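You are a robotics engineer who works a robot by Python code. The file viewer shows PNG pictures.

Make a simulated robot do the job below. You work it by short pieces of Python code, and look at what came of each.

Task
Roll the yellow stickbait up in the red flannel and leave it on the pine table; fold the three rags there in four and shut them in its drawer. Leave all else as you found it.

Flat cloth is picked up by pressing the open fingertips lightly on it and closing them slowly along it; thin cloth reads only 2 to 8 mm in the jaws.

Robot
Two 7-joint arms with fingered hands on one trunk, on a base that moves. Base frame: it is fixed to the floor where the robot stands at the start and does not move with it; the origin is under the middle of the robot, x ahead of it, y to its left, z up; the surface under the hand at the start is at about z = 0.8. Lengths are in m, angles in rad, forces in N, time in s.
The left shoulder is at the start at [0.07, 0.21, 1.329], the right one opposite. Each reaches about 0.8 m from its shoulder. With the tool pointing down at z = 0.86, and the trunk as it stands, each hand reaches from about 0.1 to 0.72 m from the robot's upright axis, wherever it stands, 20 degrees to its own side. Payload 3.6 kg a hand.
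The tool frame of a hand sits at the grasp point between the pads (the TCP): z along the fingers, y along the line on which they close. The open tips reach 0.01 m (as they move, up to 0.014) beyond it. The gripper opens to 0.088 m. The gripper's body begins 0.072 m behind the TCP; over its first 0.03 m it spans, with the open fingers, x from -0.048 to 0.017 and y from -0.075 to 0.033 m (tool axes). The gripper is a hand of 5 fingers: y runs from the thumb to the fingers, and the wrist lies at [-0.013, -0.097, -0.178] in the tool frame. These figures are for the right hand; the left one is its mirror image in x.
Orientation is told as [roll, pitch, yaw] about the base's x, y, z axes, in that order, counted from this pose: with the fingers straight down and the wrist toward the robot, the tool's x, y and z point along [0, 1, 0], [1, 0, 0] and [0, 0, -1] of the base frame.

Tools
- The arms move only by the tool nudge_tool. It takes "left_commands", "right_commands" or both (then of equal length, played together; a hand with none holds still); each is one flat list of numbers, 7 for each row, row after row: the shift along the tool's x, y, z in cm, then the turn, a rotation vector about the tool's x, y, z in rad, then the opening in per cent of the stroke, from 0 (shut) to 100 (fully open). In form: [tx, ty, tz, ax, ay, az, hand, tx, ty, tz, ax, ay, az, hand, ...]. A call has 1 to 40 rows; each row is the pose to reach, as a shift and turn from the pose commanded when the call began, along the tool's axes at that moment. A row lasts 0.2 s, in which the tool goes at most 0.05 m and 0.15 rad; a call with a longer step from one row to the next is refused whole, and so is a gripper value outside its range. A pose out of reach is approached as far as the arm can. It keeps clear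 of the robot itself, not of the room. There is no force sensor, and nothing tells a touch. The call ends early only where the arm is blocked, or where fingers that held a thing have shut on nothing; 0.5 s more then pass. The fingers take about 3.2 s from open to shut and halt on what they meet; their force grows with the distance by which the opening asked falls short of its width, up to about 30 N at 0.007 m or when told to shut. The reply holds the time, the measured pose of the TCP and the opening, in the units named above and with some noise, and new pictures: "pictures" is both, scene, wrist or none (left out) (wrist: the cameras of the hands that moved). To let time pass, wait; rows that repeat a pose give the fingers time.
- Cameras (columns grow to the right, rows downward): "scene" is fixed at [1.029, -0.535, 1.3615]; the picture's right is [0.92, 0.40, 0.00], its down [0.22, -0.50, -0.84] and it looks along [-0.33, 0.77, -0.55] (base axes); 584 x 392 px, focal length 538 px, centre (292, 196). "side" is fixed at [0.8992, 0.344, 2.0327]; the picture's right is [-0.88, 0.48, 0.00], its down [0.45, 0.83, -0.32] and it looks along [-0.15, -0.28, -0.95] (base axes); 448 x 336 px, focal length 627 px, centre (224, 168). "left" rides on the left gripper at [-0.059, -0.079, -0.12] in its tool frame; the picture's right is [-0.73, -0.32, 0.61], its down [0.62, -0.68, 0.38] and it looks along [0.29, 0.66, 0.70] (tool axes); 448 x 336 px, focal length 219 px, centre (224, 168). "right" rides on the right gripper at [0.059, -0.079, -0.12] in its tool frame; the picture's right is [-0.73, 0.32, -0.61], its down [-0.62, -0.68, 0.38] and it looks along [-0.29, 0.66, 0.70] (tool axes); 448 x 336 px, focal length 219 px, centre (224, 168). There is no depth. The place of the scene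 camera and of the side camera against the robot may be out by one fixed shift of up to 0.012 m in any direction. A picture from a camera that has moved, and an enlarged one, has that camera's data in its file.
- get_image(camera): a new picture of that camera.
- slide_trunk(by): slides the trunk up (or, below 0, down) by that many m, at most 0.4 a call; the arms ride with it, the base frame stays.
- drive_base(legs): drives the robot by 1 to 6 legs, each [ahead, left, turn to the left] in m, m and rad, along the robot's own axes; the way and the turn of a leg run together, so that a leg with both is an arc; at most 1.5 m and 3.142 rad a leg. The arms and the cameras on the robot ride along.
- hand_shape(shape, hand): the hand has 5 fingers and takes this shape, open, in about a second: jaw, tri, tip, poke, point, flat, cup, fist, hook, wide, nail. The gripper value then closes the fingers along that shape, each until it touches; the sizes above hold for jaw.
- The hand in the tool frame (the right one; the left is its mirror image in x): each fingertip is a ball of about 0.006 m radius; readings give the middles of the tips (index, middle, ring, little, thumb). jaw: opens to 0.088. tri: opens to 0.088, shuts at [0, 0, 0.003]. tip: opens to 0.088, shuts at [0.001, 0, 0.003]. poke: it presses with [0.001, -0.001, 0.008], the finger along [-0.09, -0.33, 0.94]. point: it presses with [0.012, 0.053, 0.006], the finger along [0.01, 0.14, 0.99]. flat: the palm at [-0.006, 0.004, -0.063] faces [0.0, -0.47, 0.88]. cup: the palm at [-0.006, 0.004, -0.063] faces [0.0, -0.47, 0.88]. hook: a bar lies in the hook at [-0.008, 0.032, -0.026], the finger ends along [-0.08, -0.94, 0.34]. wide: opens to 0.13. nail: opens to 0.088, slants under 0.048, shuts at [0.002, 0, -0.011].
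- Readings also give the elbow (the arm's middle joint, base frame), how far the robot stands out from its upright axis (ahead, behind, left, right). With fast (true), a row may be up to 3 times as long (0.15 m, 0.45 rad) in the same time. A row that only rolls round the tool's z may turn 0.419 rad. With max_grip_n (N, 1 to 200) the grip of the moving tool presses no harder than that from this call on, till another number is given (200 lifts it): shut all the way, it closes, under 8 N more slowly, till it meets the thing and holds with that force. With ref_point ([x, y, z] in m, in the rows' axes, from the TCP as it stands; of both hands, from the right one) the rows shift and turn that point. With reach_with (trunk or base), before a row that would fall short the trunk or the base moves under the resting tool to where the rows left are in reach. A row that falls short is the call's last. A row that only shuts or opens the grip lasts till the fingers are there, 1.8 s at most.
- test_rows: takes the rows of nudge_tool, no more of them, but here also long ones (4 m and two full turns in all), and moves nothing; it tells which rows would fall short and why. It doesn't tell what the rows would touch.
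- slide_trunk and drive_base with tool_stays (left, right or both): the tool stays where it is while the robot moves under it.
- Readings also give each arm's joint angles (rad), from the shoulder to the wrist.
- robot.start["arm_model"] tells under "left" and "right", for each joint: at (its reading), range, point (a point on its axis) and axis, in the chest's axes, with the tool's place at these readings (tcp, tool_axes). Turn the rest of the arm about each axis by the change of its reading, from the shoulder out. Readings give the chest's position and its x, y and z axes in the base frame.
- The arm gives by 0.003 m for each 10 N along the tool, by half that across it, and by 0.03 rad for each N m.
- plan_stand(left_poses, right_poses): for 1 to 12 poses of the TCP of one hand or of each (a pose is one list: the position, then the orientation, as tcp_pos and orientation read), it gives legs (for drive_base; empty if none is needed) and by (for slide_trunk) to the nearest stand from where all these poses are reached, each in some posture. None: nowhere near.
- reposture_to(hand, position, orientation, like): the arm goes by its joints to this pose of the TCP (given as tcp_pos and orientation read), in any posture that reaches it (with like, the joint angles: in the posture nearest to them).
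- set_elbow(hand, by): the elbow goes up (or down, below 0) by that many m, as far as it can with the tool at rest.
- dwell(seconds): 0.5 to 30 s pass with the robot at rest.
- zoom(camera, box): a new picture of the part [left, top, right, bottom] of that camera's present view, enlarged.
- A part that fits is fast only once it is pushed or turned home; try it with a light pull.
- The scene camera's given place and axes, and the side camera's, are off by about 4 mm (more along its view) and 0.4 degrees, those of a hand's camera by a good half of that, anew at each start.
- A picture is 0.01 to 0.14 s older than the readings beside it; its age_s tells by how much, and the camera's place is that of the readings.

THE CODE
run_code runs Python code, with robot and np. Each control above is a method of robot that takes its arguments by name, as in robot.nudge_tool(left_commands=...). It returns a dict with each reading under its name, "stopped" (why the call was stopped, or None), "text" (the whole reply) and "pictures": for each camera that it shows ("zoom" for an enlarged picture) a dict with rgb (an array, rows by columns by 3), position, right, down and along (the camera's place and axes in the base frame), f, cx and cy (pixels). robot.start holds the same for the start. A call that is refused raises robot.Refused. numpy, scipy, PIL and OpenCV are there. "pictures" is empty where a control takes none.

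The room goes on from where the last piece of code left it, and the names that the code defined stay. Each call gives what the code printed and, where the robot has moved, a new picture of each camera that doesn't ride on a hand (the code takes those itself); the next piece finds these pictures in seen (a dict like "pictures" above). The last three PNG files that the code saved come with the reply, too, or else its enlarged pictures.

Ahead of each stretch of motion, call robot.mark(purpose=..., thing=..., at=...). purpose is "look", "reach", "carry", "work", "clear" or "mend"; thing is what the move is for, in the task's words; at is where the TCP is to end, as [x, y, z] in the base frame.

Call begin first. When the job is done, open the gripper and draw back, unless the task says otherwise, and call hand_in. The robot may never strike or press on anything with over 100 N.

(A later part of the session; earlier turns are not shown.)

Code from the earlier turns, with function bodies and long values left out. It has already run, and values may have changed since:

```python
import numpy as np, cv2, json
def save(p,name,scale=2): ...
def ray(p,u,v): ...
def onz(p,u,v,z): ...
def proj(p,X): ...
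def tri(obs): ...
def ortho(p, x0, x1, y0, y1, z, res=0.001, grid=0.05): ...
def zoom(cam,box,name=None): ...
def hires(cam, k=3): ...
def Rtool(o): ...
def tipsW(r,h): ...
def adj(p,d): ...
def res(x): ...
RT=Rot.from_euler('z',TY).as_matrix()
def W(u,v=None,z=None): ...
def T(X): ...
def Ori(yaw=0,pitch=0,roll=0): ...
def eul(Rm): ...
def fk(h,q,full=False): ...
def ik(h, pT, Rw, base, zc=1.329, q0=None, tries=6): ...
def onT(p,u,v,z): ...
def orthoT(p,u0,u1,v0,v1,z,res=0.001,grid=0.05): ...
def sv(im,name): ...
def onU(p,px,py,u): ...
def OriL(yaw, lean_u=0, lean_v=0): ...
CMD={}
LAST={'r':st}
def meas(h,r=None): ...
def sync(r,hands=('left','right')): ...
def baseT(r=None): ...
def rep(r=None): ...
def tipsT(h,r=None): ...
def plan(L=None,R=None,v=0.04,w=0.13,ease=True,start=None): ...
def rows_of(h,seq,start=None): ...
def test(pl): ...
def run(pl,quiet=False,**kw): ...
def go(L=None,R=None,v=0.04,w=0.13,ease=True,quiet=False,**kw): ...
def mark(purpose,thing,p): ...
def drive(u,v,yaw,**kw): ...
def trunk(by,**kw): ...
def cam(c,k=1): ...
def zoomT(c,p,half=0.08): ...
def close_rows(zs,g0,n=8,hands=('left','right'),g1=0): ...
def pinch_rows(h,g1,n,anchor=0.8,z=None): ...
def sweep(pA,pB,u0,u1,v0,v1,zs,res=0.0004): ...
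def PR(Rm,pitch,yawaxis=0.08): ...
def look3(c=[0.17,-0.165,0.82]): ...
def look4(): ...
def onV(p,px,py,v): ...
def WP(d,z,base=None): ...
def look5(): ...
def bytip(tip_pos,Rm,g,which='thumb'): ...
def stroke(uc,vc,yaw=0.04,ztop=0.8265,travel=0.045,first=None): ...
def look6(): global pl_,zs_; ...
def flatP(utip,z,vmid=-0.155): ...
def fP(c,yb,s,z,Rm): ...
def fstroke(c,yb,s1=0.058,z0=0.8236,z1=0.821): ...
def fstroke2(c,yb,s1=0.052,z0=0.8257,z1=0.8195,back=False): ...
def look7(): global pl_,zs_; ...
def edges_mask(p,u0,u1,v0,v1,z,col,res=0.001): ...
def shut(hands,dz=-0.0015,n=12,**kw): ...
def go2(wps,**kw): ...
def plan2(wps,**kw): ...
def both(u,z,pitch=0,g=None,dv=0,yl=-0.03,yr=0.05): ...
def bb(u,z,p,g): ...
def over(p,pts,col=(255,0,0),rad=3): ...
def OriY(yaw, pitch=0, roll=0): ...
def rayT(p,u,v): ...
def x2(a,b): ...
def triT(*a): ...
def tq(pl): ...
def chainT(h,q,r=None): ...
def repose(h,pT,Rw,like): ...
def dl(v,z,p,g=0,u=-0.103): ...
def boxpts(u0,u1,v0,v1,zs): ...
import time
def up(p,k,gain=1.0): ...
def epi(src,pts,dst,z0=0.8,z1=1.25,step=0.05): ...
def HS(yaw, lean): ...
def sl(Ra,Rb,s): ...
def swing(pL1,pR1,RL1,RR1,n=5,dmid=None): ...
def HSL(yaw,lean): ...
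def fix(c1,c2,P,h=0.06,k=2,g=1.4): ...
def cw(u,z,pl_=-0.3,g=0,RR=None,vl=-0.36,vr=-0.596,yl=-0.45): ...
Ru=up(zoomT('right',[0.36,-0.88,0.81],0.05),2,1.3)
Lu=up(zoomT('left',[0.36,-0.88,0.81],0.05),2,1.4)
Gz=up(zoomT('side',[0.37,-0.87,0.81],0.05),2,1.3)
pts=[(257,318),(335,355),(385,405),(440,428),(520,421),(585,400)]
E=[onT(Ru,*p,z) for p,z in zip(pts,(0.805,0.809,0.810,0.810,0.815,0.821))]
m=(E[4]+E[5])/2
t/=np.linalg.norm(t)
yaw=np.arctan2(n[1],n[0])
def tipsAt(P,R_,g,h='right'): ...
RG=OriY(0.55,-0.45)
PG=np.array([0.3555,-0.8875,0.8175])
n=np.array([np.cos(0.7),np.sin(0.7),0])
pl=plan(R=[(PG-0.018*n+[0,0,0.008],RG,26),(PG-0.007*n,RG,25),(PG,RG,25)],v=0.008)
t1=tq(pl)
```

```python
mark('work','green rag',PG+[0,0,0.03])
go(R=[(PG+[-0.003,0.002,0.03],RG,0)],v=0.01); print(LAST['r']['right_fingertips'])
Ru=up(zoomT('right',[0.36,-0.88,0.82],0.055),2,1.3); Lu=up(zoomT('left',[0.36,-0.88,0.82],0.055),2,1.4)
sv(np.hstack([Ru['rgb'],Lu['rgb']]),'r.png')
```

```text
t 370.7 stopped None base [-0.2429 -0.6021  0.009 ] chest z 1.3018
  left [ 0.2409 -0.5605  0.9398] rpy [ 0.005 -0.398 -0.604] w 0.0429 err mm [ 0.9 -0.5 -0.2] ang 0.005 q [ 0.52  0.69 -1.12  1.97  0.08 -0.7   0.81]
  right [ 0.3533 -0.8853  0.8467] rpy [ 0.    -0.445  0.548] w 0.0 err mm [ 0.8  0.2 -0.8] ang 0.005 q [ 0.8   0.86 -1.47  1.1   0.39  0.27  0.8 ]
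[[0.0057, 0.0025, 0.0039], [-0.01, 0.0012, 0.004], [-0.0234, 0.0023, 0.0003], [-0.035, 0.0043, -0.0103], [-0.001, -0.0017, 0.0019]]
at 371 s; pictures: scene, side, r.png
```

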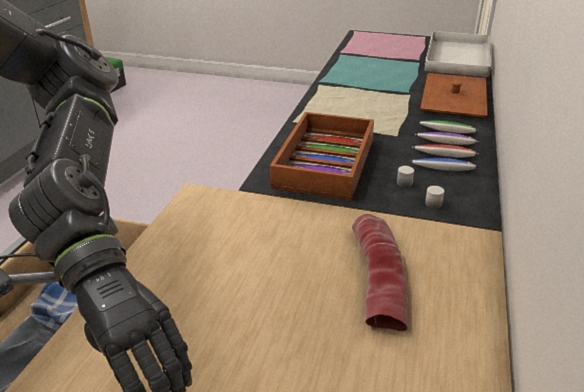

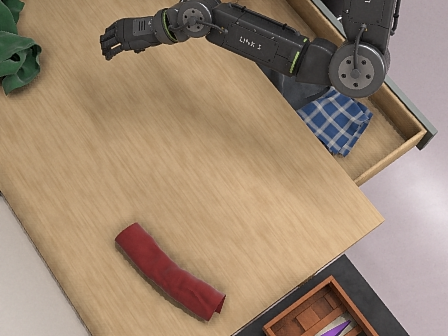

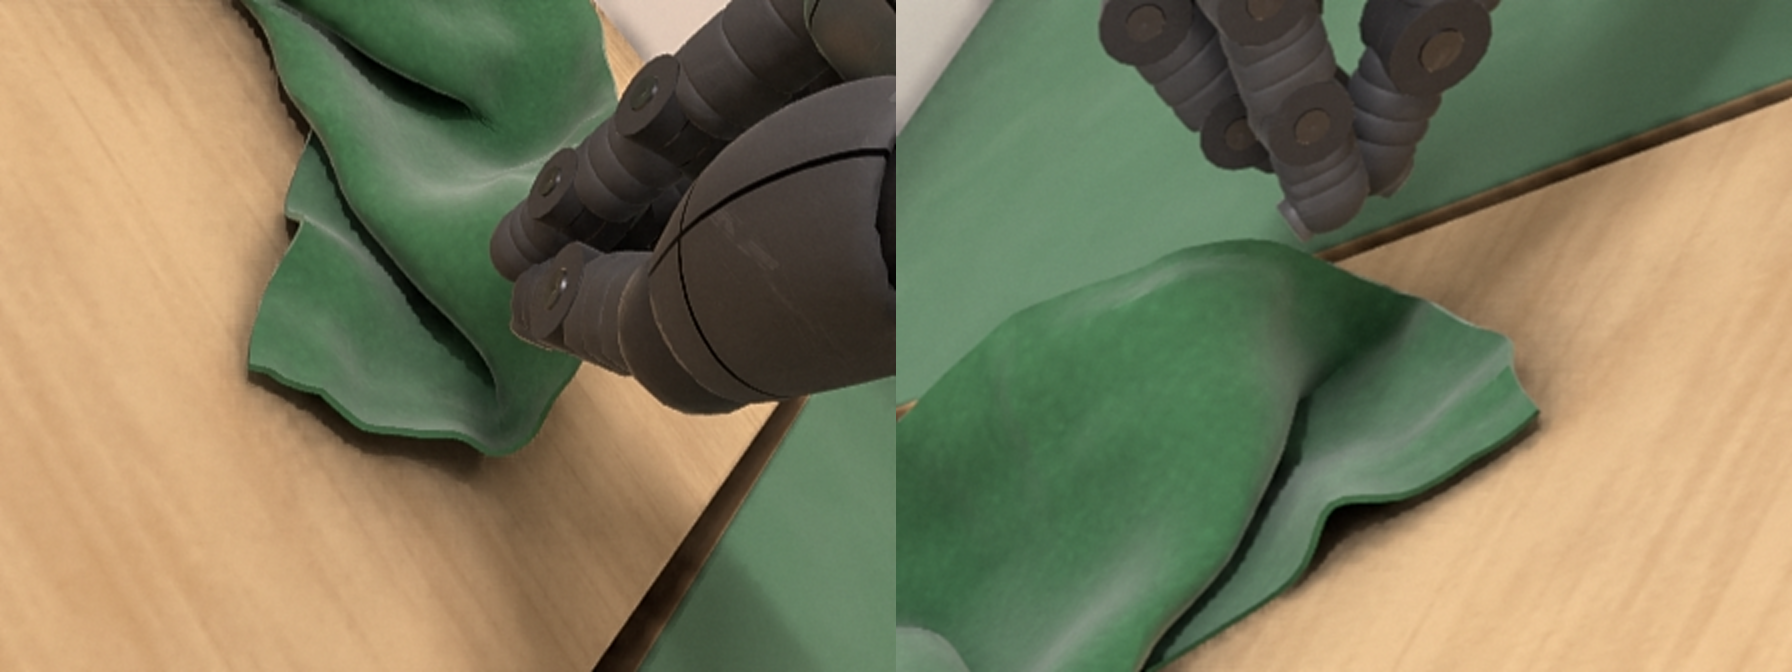

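```python
Gz=up(zoomT('side',[0.45,-0.70,0.83],0.06),2,1.3); Lu=up(zoomT('left',[0.45,-0.70,0.83],0.06),2,1.4)
r_=cam('right',2)
sv(np.hstack([Gz['rgb'],Lu['rgb']]),'g.png'); sv(r_['rgb'],'r.png')
```

```text
at 371 s; pictures: g.png, r.png
```

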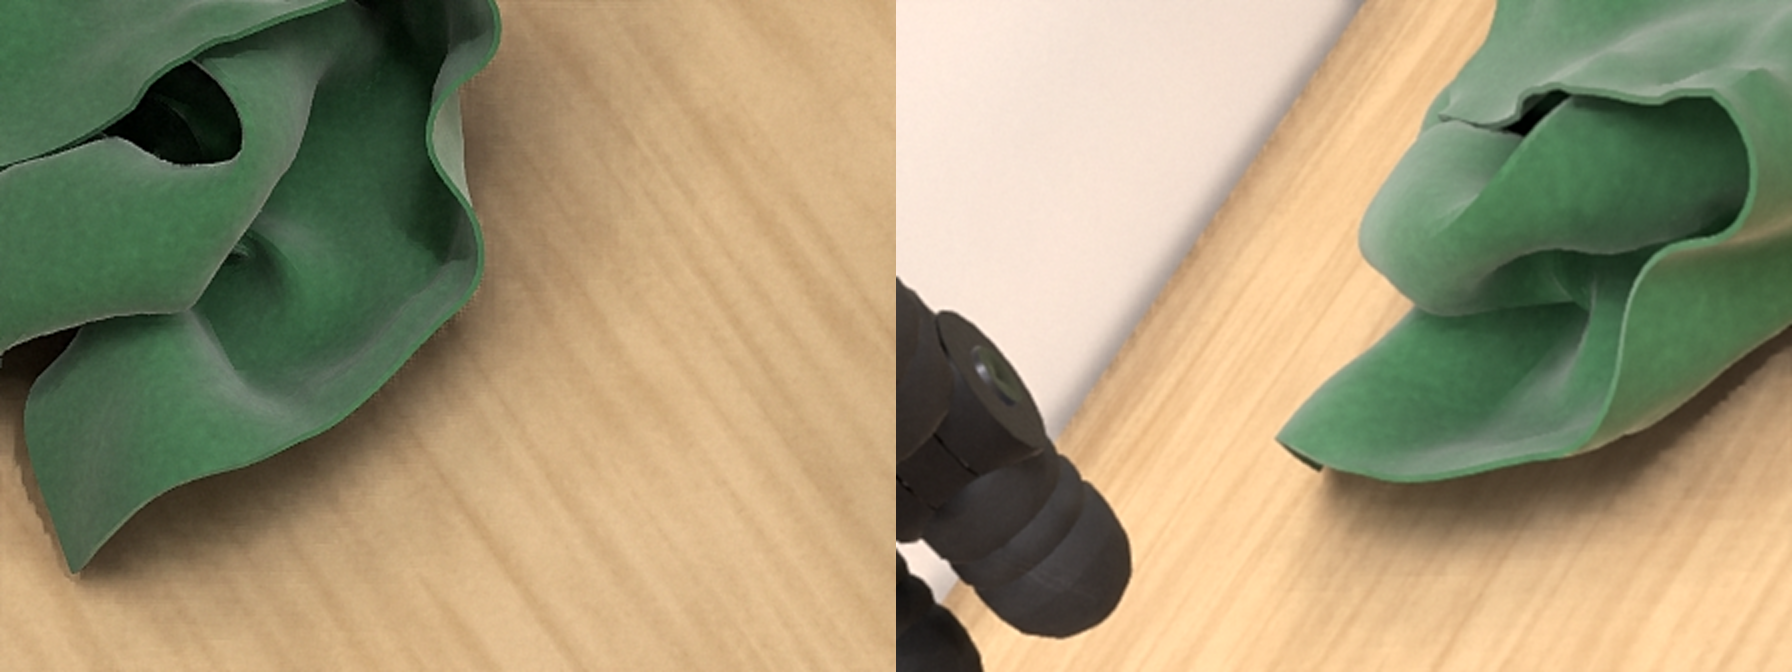

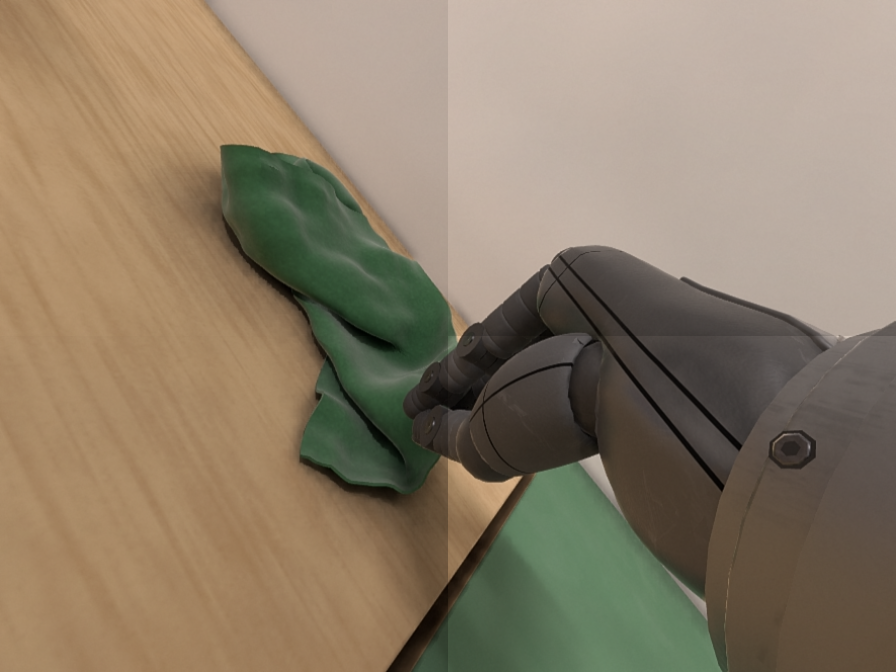

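```python
Gz=up(zoomT('side',[0.40,-0.725,0.83],0.06),2,1.3); Lu=up(zoomT('left',[0.40,-0.725,0.83],0.06),2,1.4)
sv(np.hstack([Gz['rgb'],Lu['rgb']]),'g.png')
```

```text
at 371 s; pictures: g.png
```

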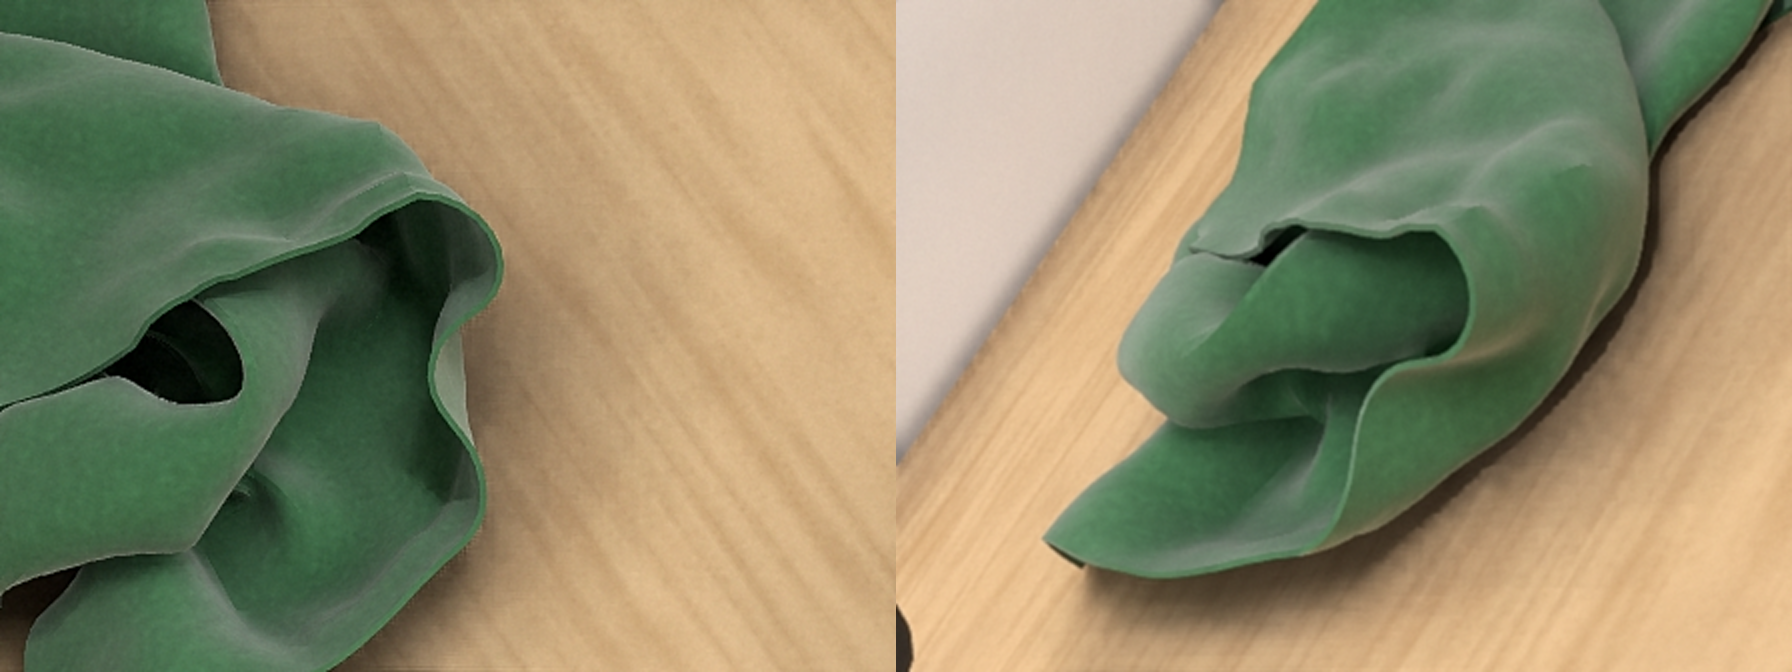

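```python
cl=np.array([(1300,222),(1395,234),(1437,230),(1463,262),(1471,300),(1464,335),(1440,355),(1395,366),(1370,388),(1357,435),(1349,490),(1335,532),(1300,555),(1230,568),(1150,577),(1085,562),(1047,540)],float)-[896,0]
cl=np.concatenate([np.linspace(cl[i],cl[i+1],20) for i in range(len(cl)-1)])
for px in [(425,197),(497,245),(480,305),(433,360),(450,420),(482,485),(470,540),(400,605),(330,668)]:
    o,d=rayT(Gz,*px); zs=np.arange(0.80,0.88,0.0005); X=o+d*((zs-o[2])/d[2])[:,None]; uv=proj(Lu,W(X))
    dd=np.linalg.norm(uv[:,None]-cl[None],axis=2); m=dd.min(1); idx=[i for i in range(1,len(m)-1) if m[i]<=m[i-1] and m[i]<m[i+1] and m[i]<14]
    print(px,[(np.round(X[i],3).tolist(),round(m[i])) for i in idx])
print('bowl floor',triT((Gz,245,492),(Lu,1325-896,400)),'lobe',triT((Gz,190,550),(Lu,1180-896,425)))
```

```text
(425, 197) [([0.372, -0.734, 0.839], 1), ([0.373, -0.726, 0.85], 10), ([0.373, -0.726, 0.851], 10), ([0.373, -0.725, 0.853], 9), ([0.373, -0.724, 0.854], 9), ([0.373, -0.722, 0.856], 8), ([0.373, -0.722, 0.857], 8), ([0.373, -0.721, 0.859], 8), ([0.373, -0.72, 0.86], 7), ([0.373, -0.719, 0.861], 7), ([0.373, -0.718, 0.862], 7), ([0.374, -0.717, 0.864], 6), ([0.374, -0.716, 0.865], 6), ([0.374, -0.715, 0.866], 6)]
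(497, 245) [([0.366, -0.721, 0.834], 1)]
(480, 305) [([0.375, -0.711, 0.836], 1)]
(433, 360) [([0.387, -0.711, 0.828], 1)]
(450, 420) [([0.39, -0.703, 0.822], 1)]
(482, 485) [([0.392, -0.692, 0.816], 1)]
(470, 540) [([0.4, -0.681, 0.82], 1), ([0.4, -0.68, 0.822], 1), ([0.401, -0.658, 0.858], 5)]
(400, 605) [([0.416, -0.677, 0.821], 3), ([0.416, -0.675, 0.824], 0), ([0.416, -0.674, 0.825], 2), ([0.417, -0.669, 0.833], 3), ([0.417, -0.668, 0.835], 2), ([0.417, -0.667, 0.837], 1), ([0.417, -0.666, 0.839], 1)]
(330, 668) [([0.433, -0.676, 0.816], 13)]
bowl floor (array([ 0.427 , -0.7255,  0.808 ]), [array([ -8.9, -18.7]), array([-3.3, 18.3])]) lobe (array([ 0.4412, -0.7082,  0.8246]), [array([-4.3, -9. ]), array([-1.3,  8.6])])
at 371 s; pictures: none, as the robot has not moved
```

```python
PG=np.array([0.371,-0.868,0.8105]); RG=OriY(0.05,0.0)
pl=plan(R=[(np.array([0.368,-0.872,0.85]),OriY(0.15,-0.1),55),(PG+[0,0,0.015],RG,62),(PG,RG,62)],v=[0.02,0.014,0.007]); t1=tq(pl); print(t1)
if 'every' in t1[1]:
    mark('reach','green rag',PG)
    run(pl); print(tipsT('right'))
    z1=up(zoomT('right',PG,0.06),2,1.3)
    run({'right':[[PG,RG,0]]},max_grip_n=20); print(LAST['r']['right_fingertips'])
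    z2=up(zoomT('right',PG,0.06),2,1.3); lz=up(zoomT('left',PG,0.06),2,1.4)
    sv(np.hstack([z1['rgb'],z2['rgb']]),'r.png'); sv(lz['rgb'],'l.png')
```

```text
(14, 'every row is in reach')
t 374.1 stopped None base [-0.2429 -0.6021  0.009 ] chest z 1.3026
  left [ 0.2404 -0.5601  0.9399] rpy [ 0.005 -0.398 -0.604] w 0.0429 err mm [ 0.4 -0.1 -0.1] ang 0.005 q [ 0.51  0.69 -1.12  1.97  0.07 -0.7   0.81]
  right [ 0.3723 -0.8674  0.8106] rpy [ 0.002 -0.004  0.049] w 0.0528 err mm [1.3 0.6 0.1] ang 0.005 q [ 0.99  0.65 -1.64  1.04  0.73 -0.45  0.93]
[[ 0.405  -0.8607  0.8082]
 [ 0.406  -0.8762  0.808 ]
 [ 0.4072 -0.8894  0.8102]
 [ 0.409  -0.9017  0.8207]
 [ 0.3383 -0.8689  0.8084]]
t 377.3 stopped None base [-0.2429 -0.6021  0.009 ] chest z 1.3026
  left [ 0.2402 -0.5598  0.94  ] rpy [ 0.003 -0.398 -0.604] w 0.0429 err mm [0.2 0.2 0. ] ang 0.004 q [ 0.51  0.69 -1.12  1.97  0.08 -0.7   0.81]
  right [ 0.3725 -0.8666  0.8125] rpy [ 0.002 -0.004  0.049] w 0.0 err mm [1.5 1.4 2. ] ang 0.005 q [ 1.    0.65 -1.65  1.04  0.74 -0.45  0.92]
[[0.0059, 0.005, 0.0044], [-0.0105, 0.0028, 0.0052], [-0.0235, -0.0013, 0.0005], [-0.036, 0.0001, -0.0095], [-0.0002, -0.0094, 0.0047]]
at 377 s; pictures: scene, side, r.png, l.png
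```

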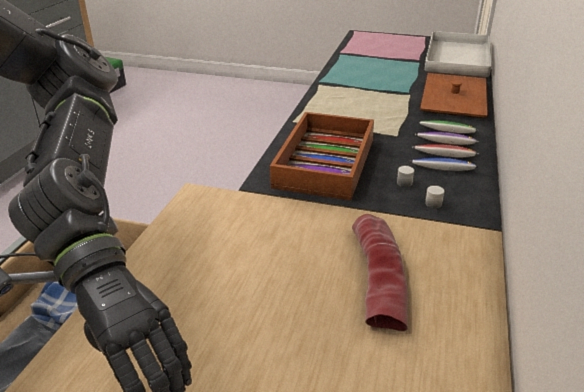

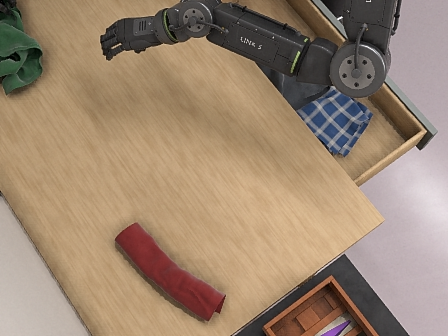

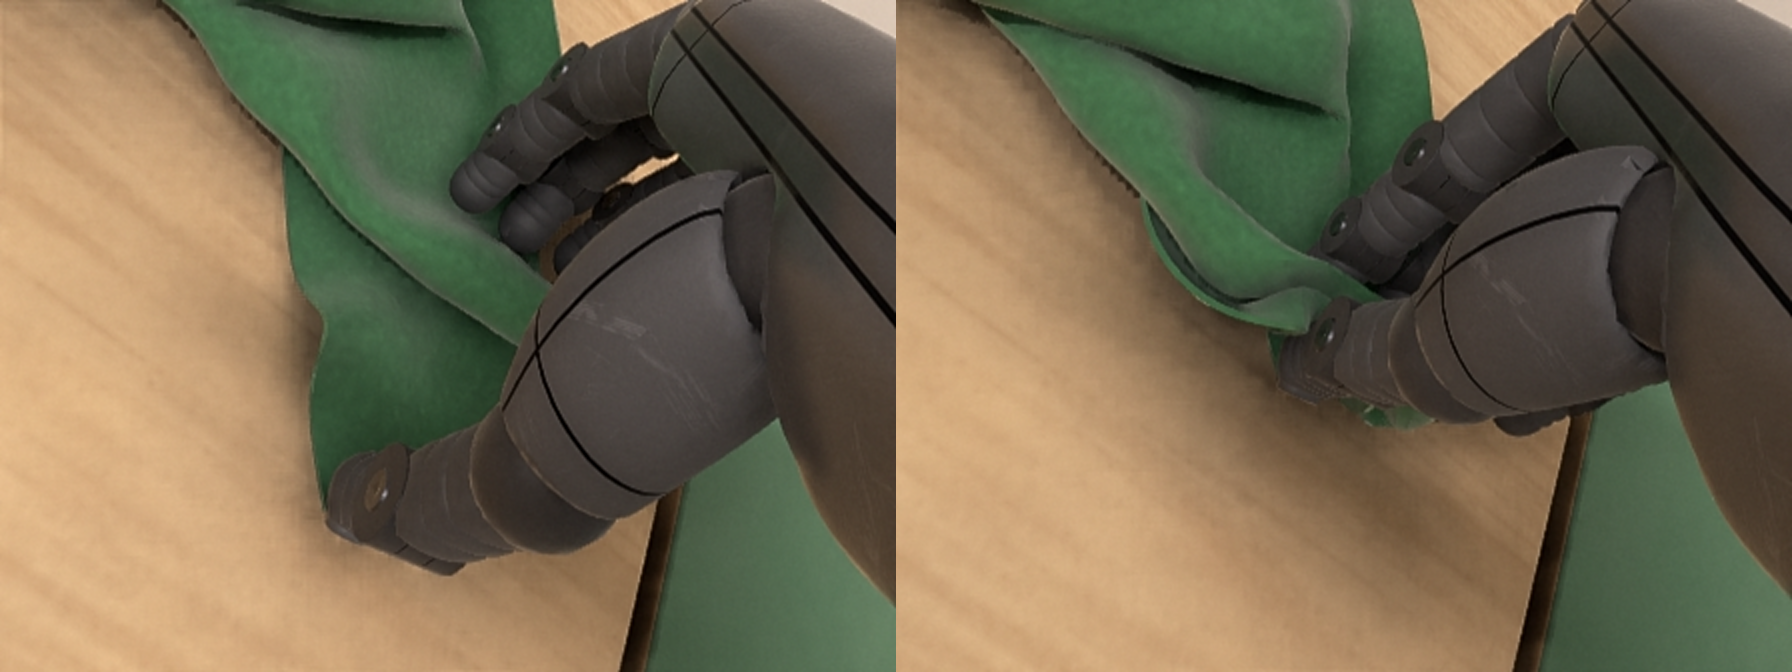

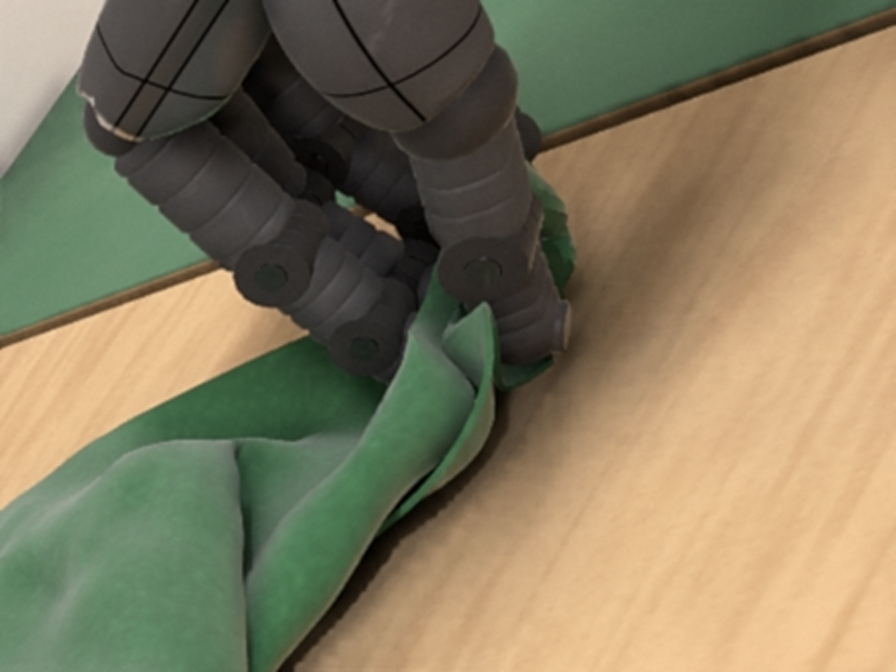

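```python
mark('work','green rag',[0.27,-0.50,1.2])
Rw=[(PG+[0,0.002,0.04],RG,0),(np.array([0.35,-0.81,1.0]),OriY(0.2,-0.25),0),(np.array([0.31,-0.68,1.17]),OriY(0.4,-0.5),0),(np.array([0.27,-0.50,1.2]),OriY(0.5,-0.6),0)]
R1=HSL(-1.1,0.5); l0_=CMD['left']
Lw=[(np.array([0.235,-0.535,0.945]),sl(l0_[1],R1,0.1),48),(np.array([0.22,-0.44,0.96]),sl(l0_[1],R1,0.45),45),(np.array([0.21,-0.37,0.97]),sl(l0_[1],R1,0.8),42),(np.array([0.21,-0.34,0.97]),R1,42)]
pl=plan(L=Lw,R=Rw,v=[0.014,0.028,0.032,0.03]); t1=tq(pl); print(t1)
if 'every' in t1[1]:
    run(pl); time.sleep(2.5)
    Sz=zoomT('scene',[0.27,-0.5,1.02],0.17); Dz=zoomT('side',[0.27,-0.5,1.02],0.12); l=cam('left',2)
    Su=up(Sz,1.7,1.4); Du=up(Dz,2.2,1.3); Lu=up(l,1.1,1.3)
    sv(Su['rgb'],'s.png'); sv(Du['rgb'],'d.png'); sv(Lu['rgb'],'l.png')
```

```text
(24, 'every row is in reach')
t 383.4 stopped None base [-0.2429 -0.6021  0.009 ] chest z 1.3016
  left [ 0.2105 -0.3404  0.9697] rpy [-1.068  0.     0.469] w 0.0373 err mm [ 0.5 -0.4 -0.3] ang 0.003 q [-0.37  1.   -0.18  2.01  0.38 -0.18  1.71]
  right [ 0.271  -0.5003  1.1989] rpy [ 0.    -0.6    0.499] w 0.0 err mm [ 1.  -0.3 -1.1] ang 0.001 q [ 1.38  0.36 -1.42  2.07  0.28 -1.27  1.29]
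at 384 s; pictures: scene, side, s.png, d.png, l.png
```

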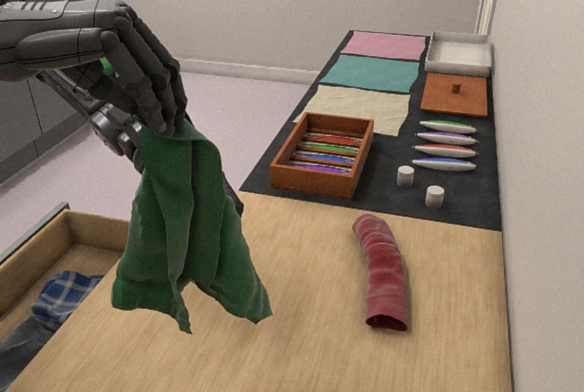

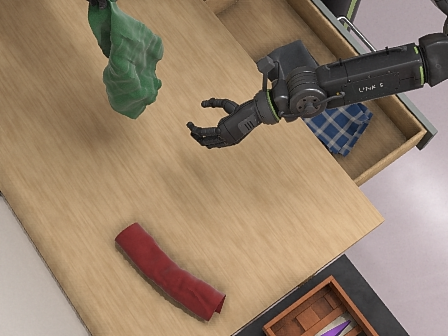

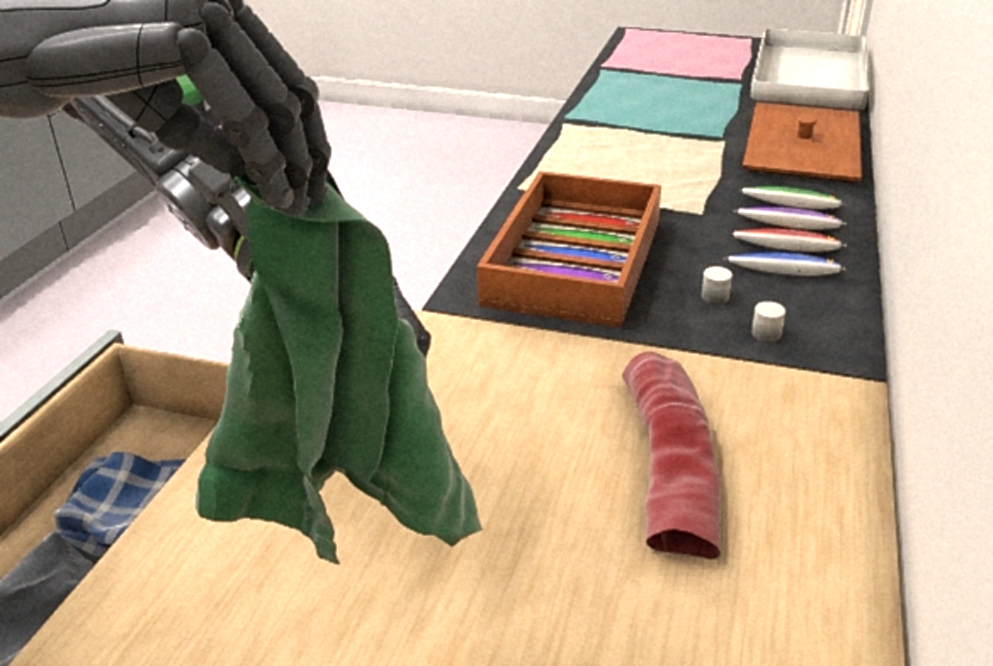

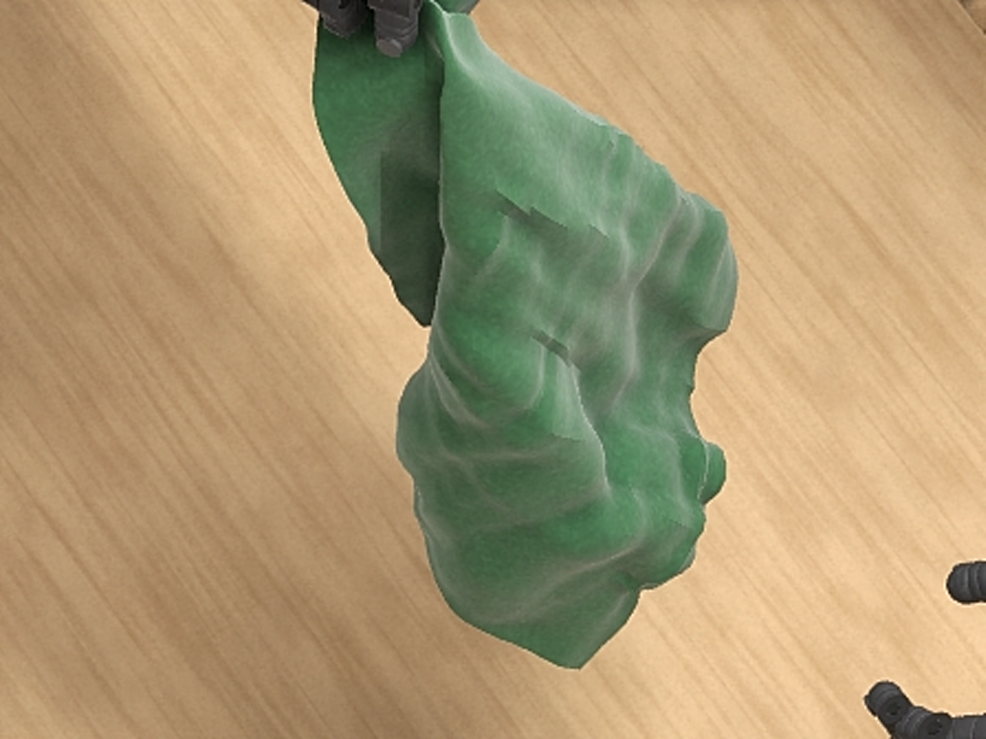

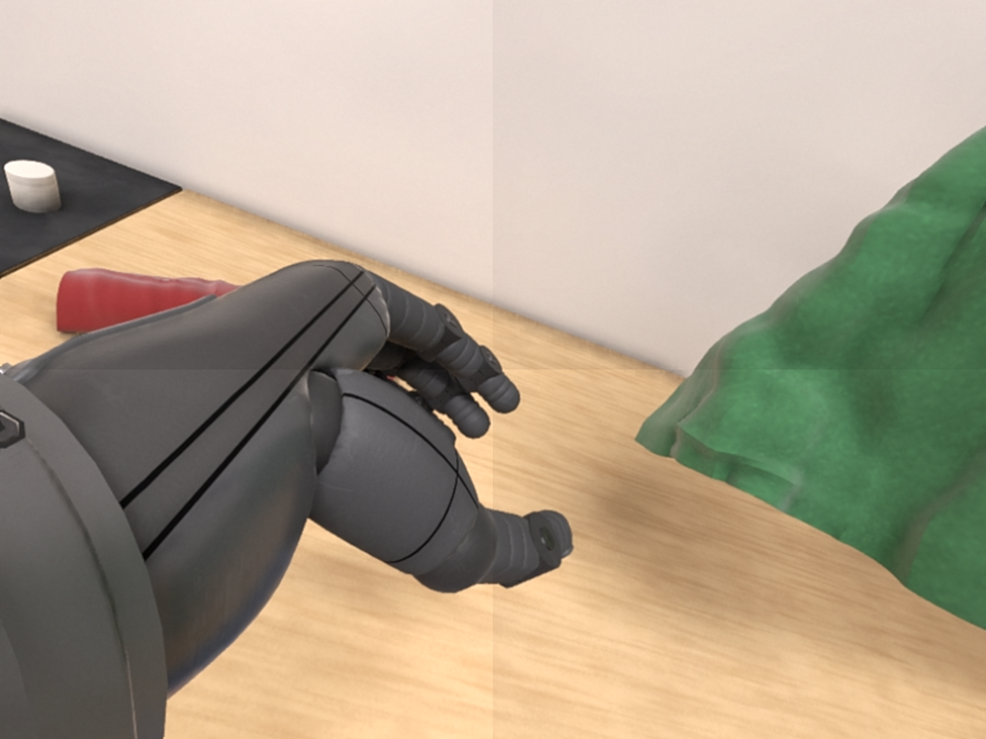

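```python
Sz=zoomT('scene',[0.3,-0.46,0.95],0.07); Dz=zoomT('side',[0.3,-0.46,0.95],0.07); lz=zoomT('left',[0.3,-0.46,0.95],0.07)
Su=up(Sz,1.714,1.5); Du=up(Dz,2,1.3); Lu=up(lz,2,1.4)
sv(np.hstack([Du['rgb'],Lu['rgb']]),'d.png'); sv(Su['rgb'],'s.png')
```

```text
at 384 s; pictures: d.png, s.png
```

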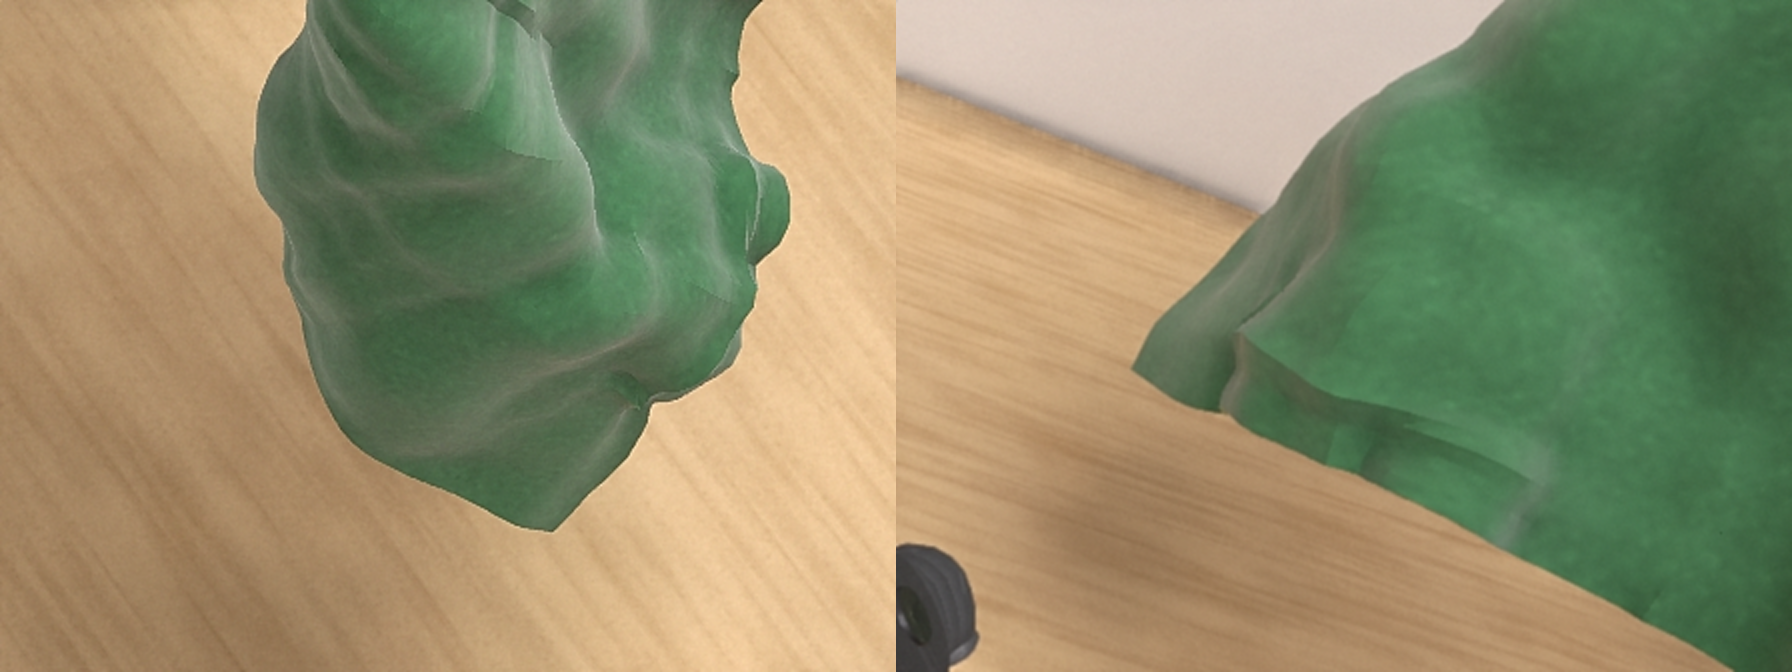

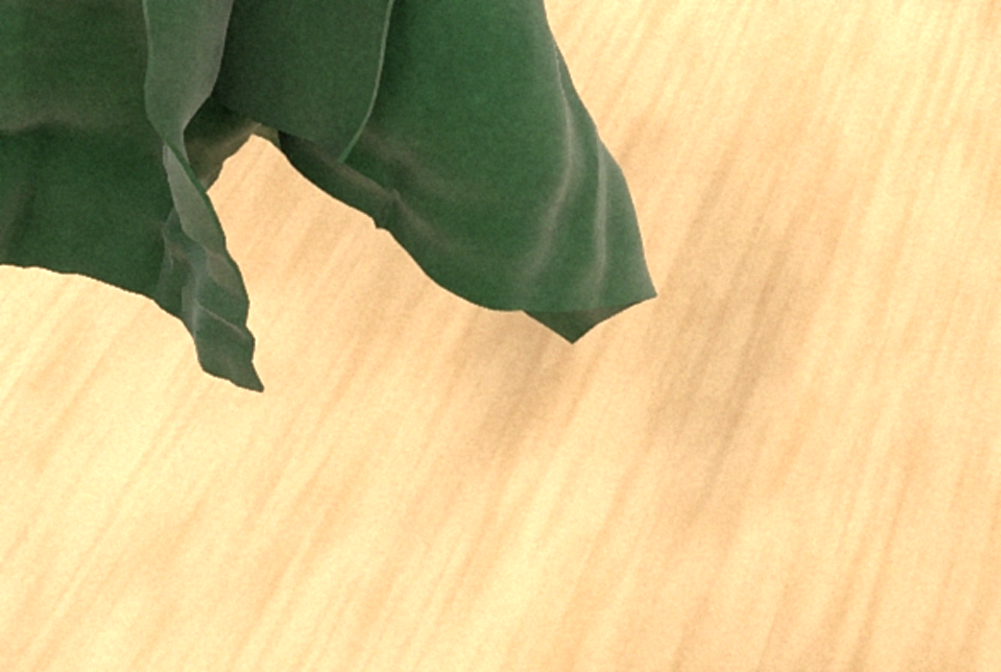

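```python
print('lowest',triT((Du,553,531),(Su,573,343),(Lu,236,368)))
print('  D+S',triT((Du,553,531),(Su,573,343)),'D+L',triT((Du,553,531),(Lu,236,368)))
print('cone far fold',triT((Du,345,438),(Su,656,295)))
print('near edge kink',triT((Du,650,403),(Lu,326,412)))
print('near edge2',triT((Du,738,352),(Lu,432,465)))
sv(epi(Du,[(553,531),(450,488),(345,438),(630,450),(650,403)],Su,0.85,1.0,0.01),'s.png')
```

```text
lowest (array([ 0.3029, -0.4264,  0.9195]), [array([-4.8, -7.3]), array([ 1.4, -2.6]), array([-7. ,  2.3])])
  D+S (array([ 0.3024, -0.4255,  0.9174]), [array([ 1. , -1.1]), array([1.2, 0.4])]) D+L (array([ 0.3026, -0.4257,  0.9205]), [array([-2.6, -7.3]), array([-7.4, -1.1])])
cone far fold (array([ 0.3308, -0.4479,  0.9622]), [array([ 2.6, -2.6]), array([3.3, 0.8])])
near edge kink (array([ 0.2728, -0.4286,  0.9417]), [array([-1.9, -6.9]), array([-7.9, -1.5])])
near edge2 (array([ 0.2509, -0.4277,  0.9556]), [array([ -7.5, -37.3]), array([-49.6, -12.5])])
at 384 s; pictures: s.png
```

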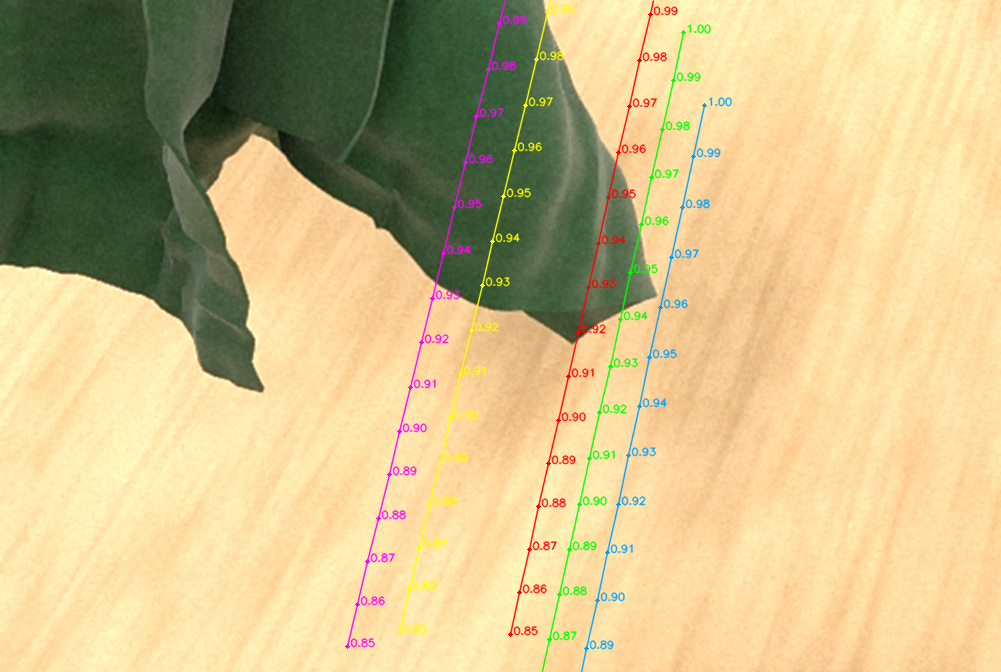

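```python
K=np.array([0.3026,-0.4258,0.919]); PK=K+[-0.003,-0.005,0.018]
RK=HSL(-0.55,0.05); zk=RT.T@RK[:,2]
pre=PK-0.05*zk+[0,0,-0.006]
pl=plan(L=[(np.array([0.225,-0.375,0.945]),HSL(-0.8,0.25),40),(pre,RK,38)],v=0.022,w=0.11); t1=tq(pl); print(t1,tq(plan(L=[(np.array([0.225,-0.375,0.945]),HSL(-0.8,0.25),40),(pre,RK,38),(PK,RK,38)])))
if 'every' in t1[1]:
    mark('reach','green rag',PK); run(pl); time.sleep(0.5)
    a,b=fix('left','scene',K,0.06)
```

```text
(8, 'every row is in reach') (9, 'every row is in reach')
t 386.4 stopped None base [-0.2429 -0.6021  0.009 ] chest z 1.3016
  left [ 0.2577 -0.4062  0.9338] rpy [-1.515  0.002  1.021] w 0.0343 err mm [ 0.7 -1.5  0.3] ang 0.006 q [-0.28 -0.1   0.07  1.72 -0.01  0.09  1.47]
  right [ 0.2713 -0.5016  1.1992] rpy [ 0.    -0.6    0.499] w 0.0 err mm [ 1.3 -1.6 -0.8] ang 0.001 q [ 1.38  0.36 -1.42  2.07  0.28 -1.27  1.29]
second starts at 896
at 386 s; pictures: scene, side
```

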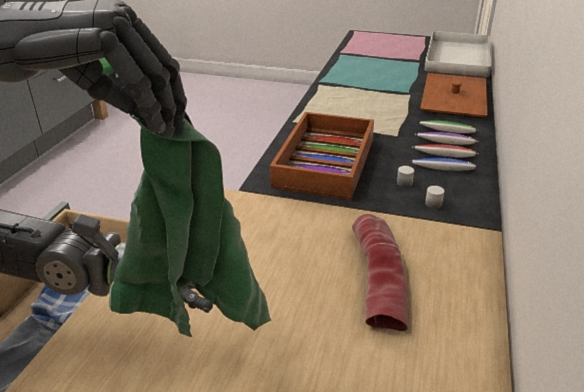

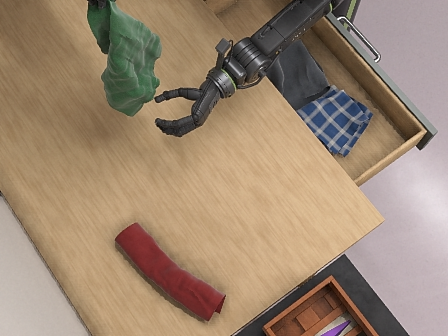

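```python
a,b=fix('left','side',K,0.06)
```

```text
second starts at 896
at 386 s; pictures: fix.png
```

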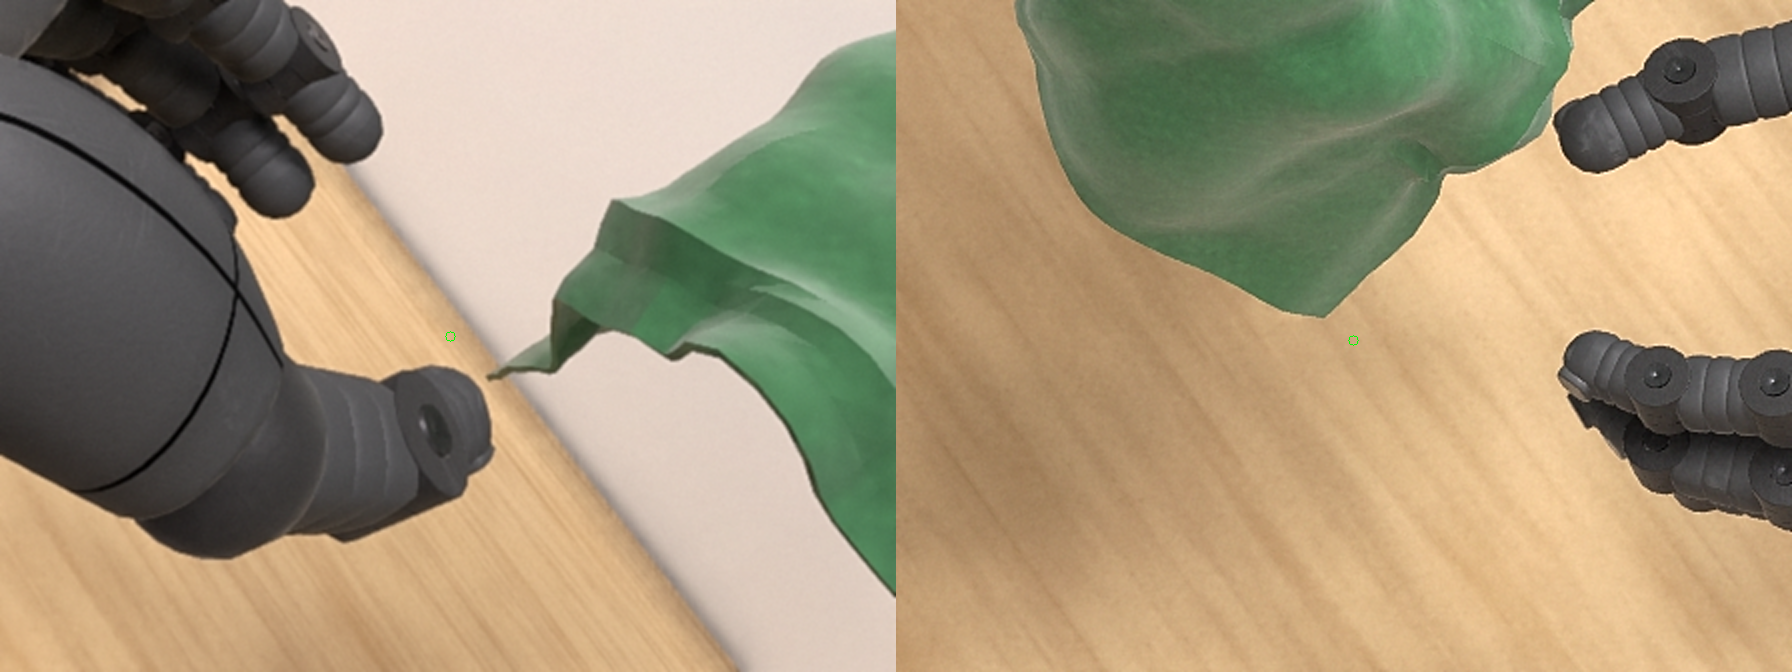

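```python
K2=triT((a,488,377),(b,428,317)); print(K2); K=K2[0]; PK=K+[-0.004,-0.006,0.018]; print(PK)
go(L=[(PK-0.035*zk+[0,-0.003,-0.016],RK,38),(PK-0.012*zk+[0,-0.002,-0.008],RK,38),(PK,RK,36)],v=0.012)
a,b=fix('left','side',PK); im1=np.hstack([a['rgb'],b['rgb']])
run({'left':[[PK,RK,0]]},max_grip_n=20)
a,b=fix('left','side',PK); sv(im1,'w.png'); print(LAST['r']['left_fingertips'], np.linalg.norm(CMD['left'][0]-CMD['right'][0]))
```

```text
(array([ 0.3042, -0.4342,  0.9187]), [array([-5.8, -3.3]), array([-3.7, -5.5])])
[ 0.3002 -0.4402  0.9367]
t 388.3 stopped None base [-0.2429 -0.6021  0.009 ] chest z 1.3018
  left [ 0.3012 -0.4405  0.9366] rpy [-1.515  0.002  1.021] w 0.032 err mm [ 1.  -0.3 -0.1] ang 0.006 q [-0.15 -0.19  0.06  1.61  0.12  0.09  1.24]
  right [ 0.2713 -0.5016  1.1992] rpy [ 0.    -0.6    0.499] w 0.0 err mm [ 1.3 -1.6 -0.8] ang 0.001 q [ 1.38  0.36 -1.42  2.07  0.28 -1.27  1.29]
second starts at 896
t 390.5 stopped None base [-0.2429 -0.6021  0.009 ] chest z 1.3018
  left [ 0.3008 -0.4409  0.9366] rpy [-1.515  0.002  1.021] w 0.0 err mm [ 0.5 -0.7 -0.1] ang 0.006 q [-0.15 -0.19  0.06  1.61  0.12  0.09  1.24]
  right [ 0.2713 -0.5017  1.1992] rpy [ 0.    -0.6    0.499] w 0.0 err mm [ 1.3 -1.7 -0.8] ang 0.001 q [ 1.38  0.36 -1.42  2.07  0.28 -1.27  1.29]
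second starts at 896
[[-0.0065, 0.0013, 0.0025], [0.0087, -0.0022, 0.0034], [0.0225, -0.0013, -0.0002], [0.0362, 0.0007, -0.0101], [0.001, -0.0055, 0.0039]] 0.27168885827901973
at 391 s; pictures: scene, side, fix.png, w.png
```

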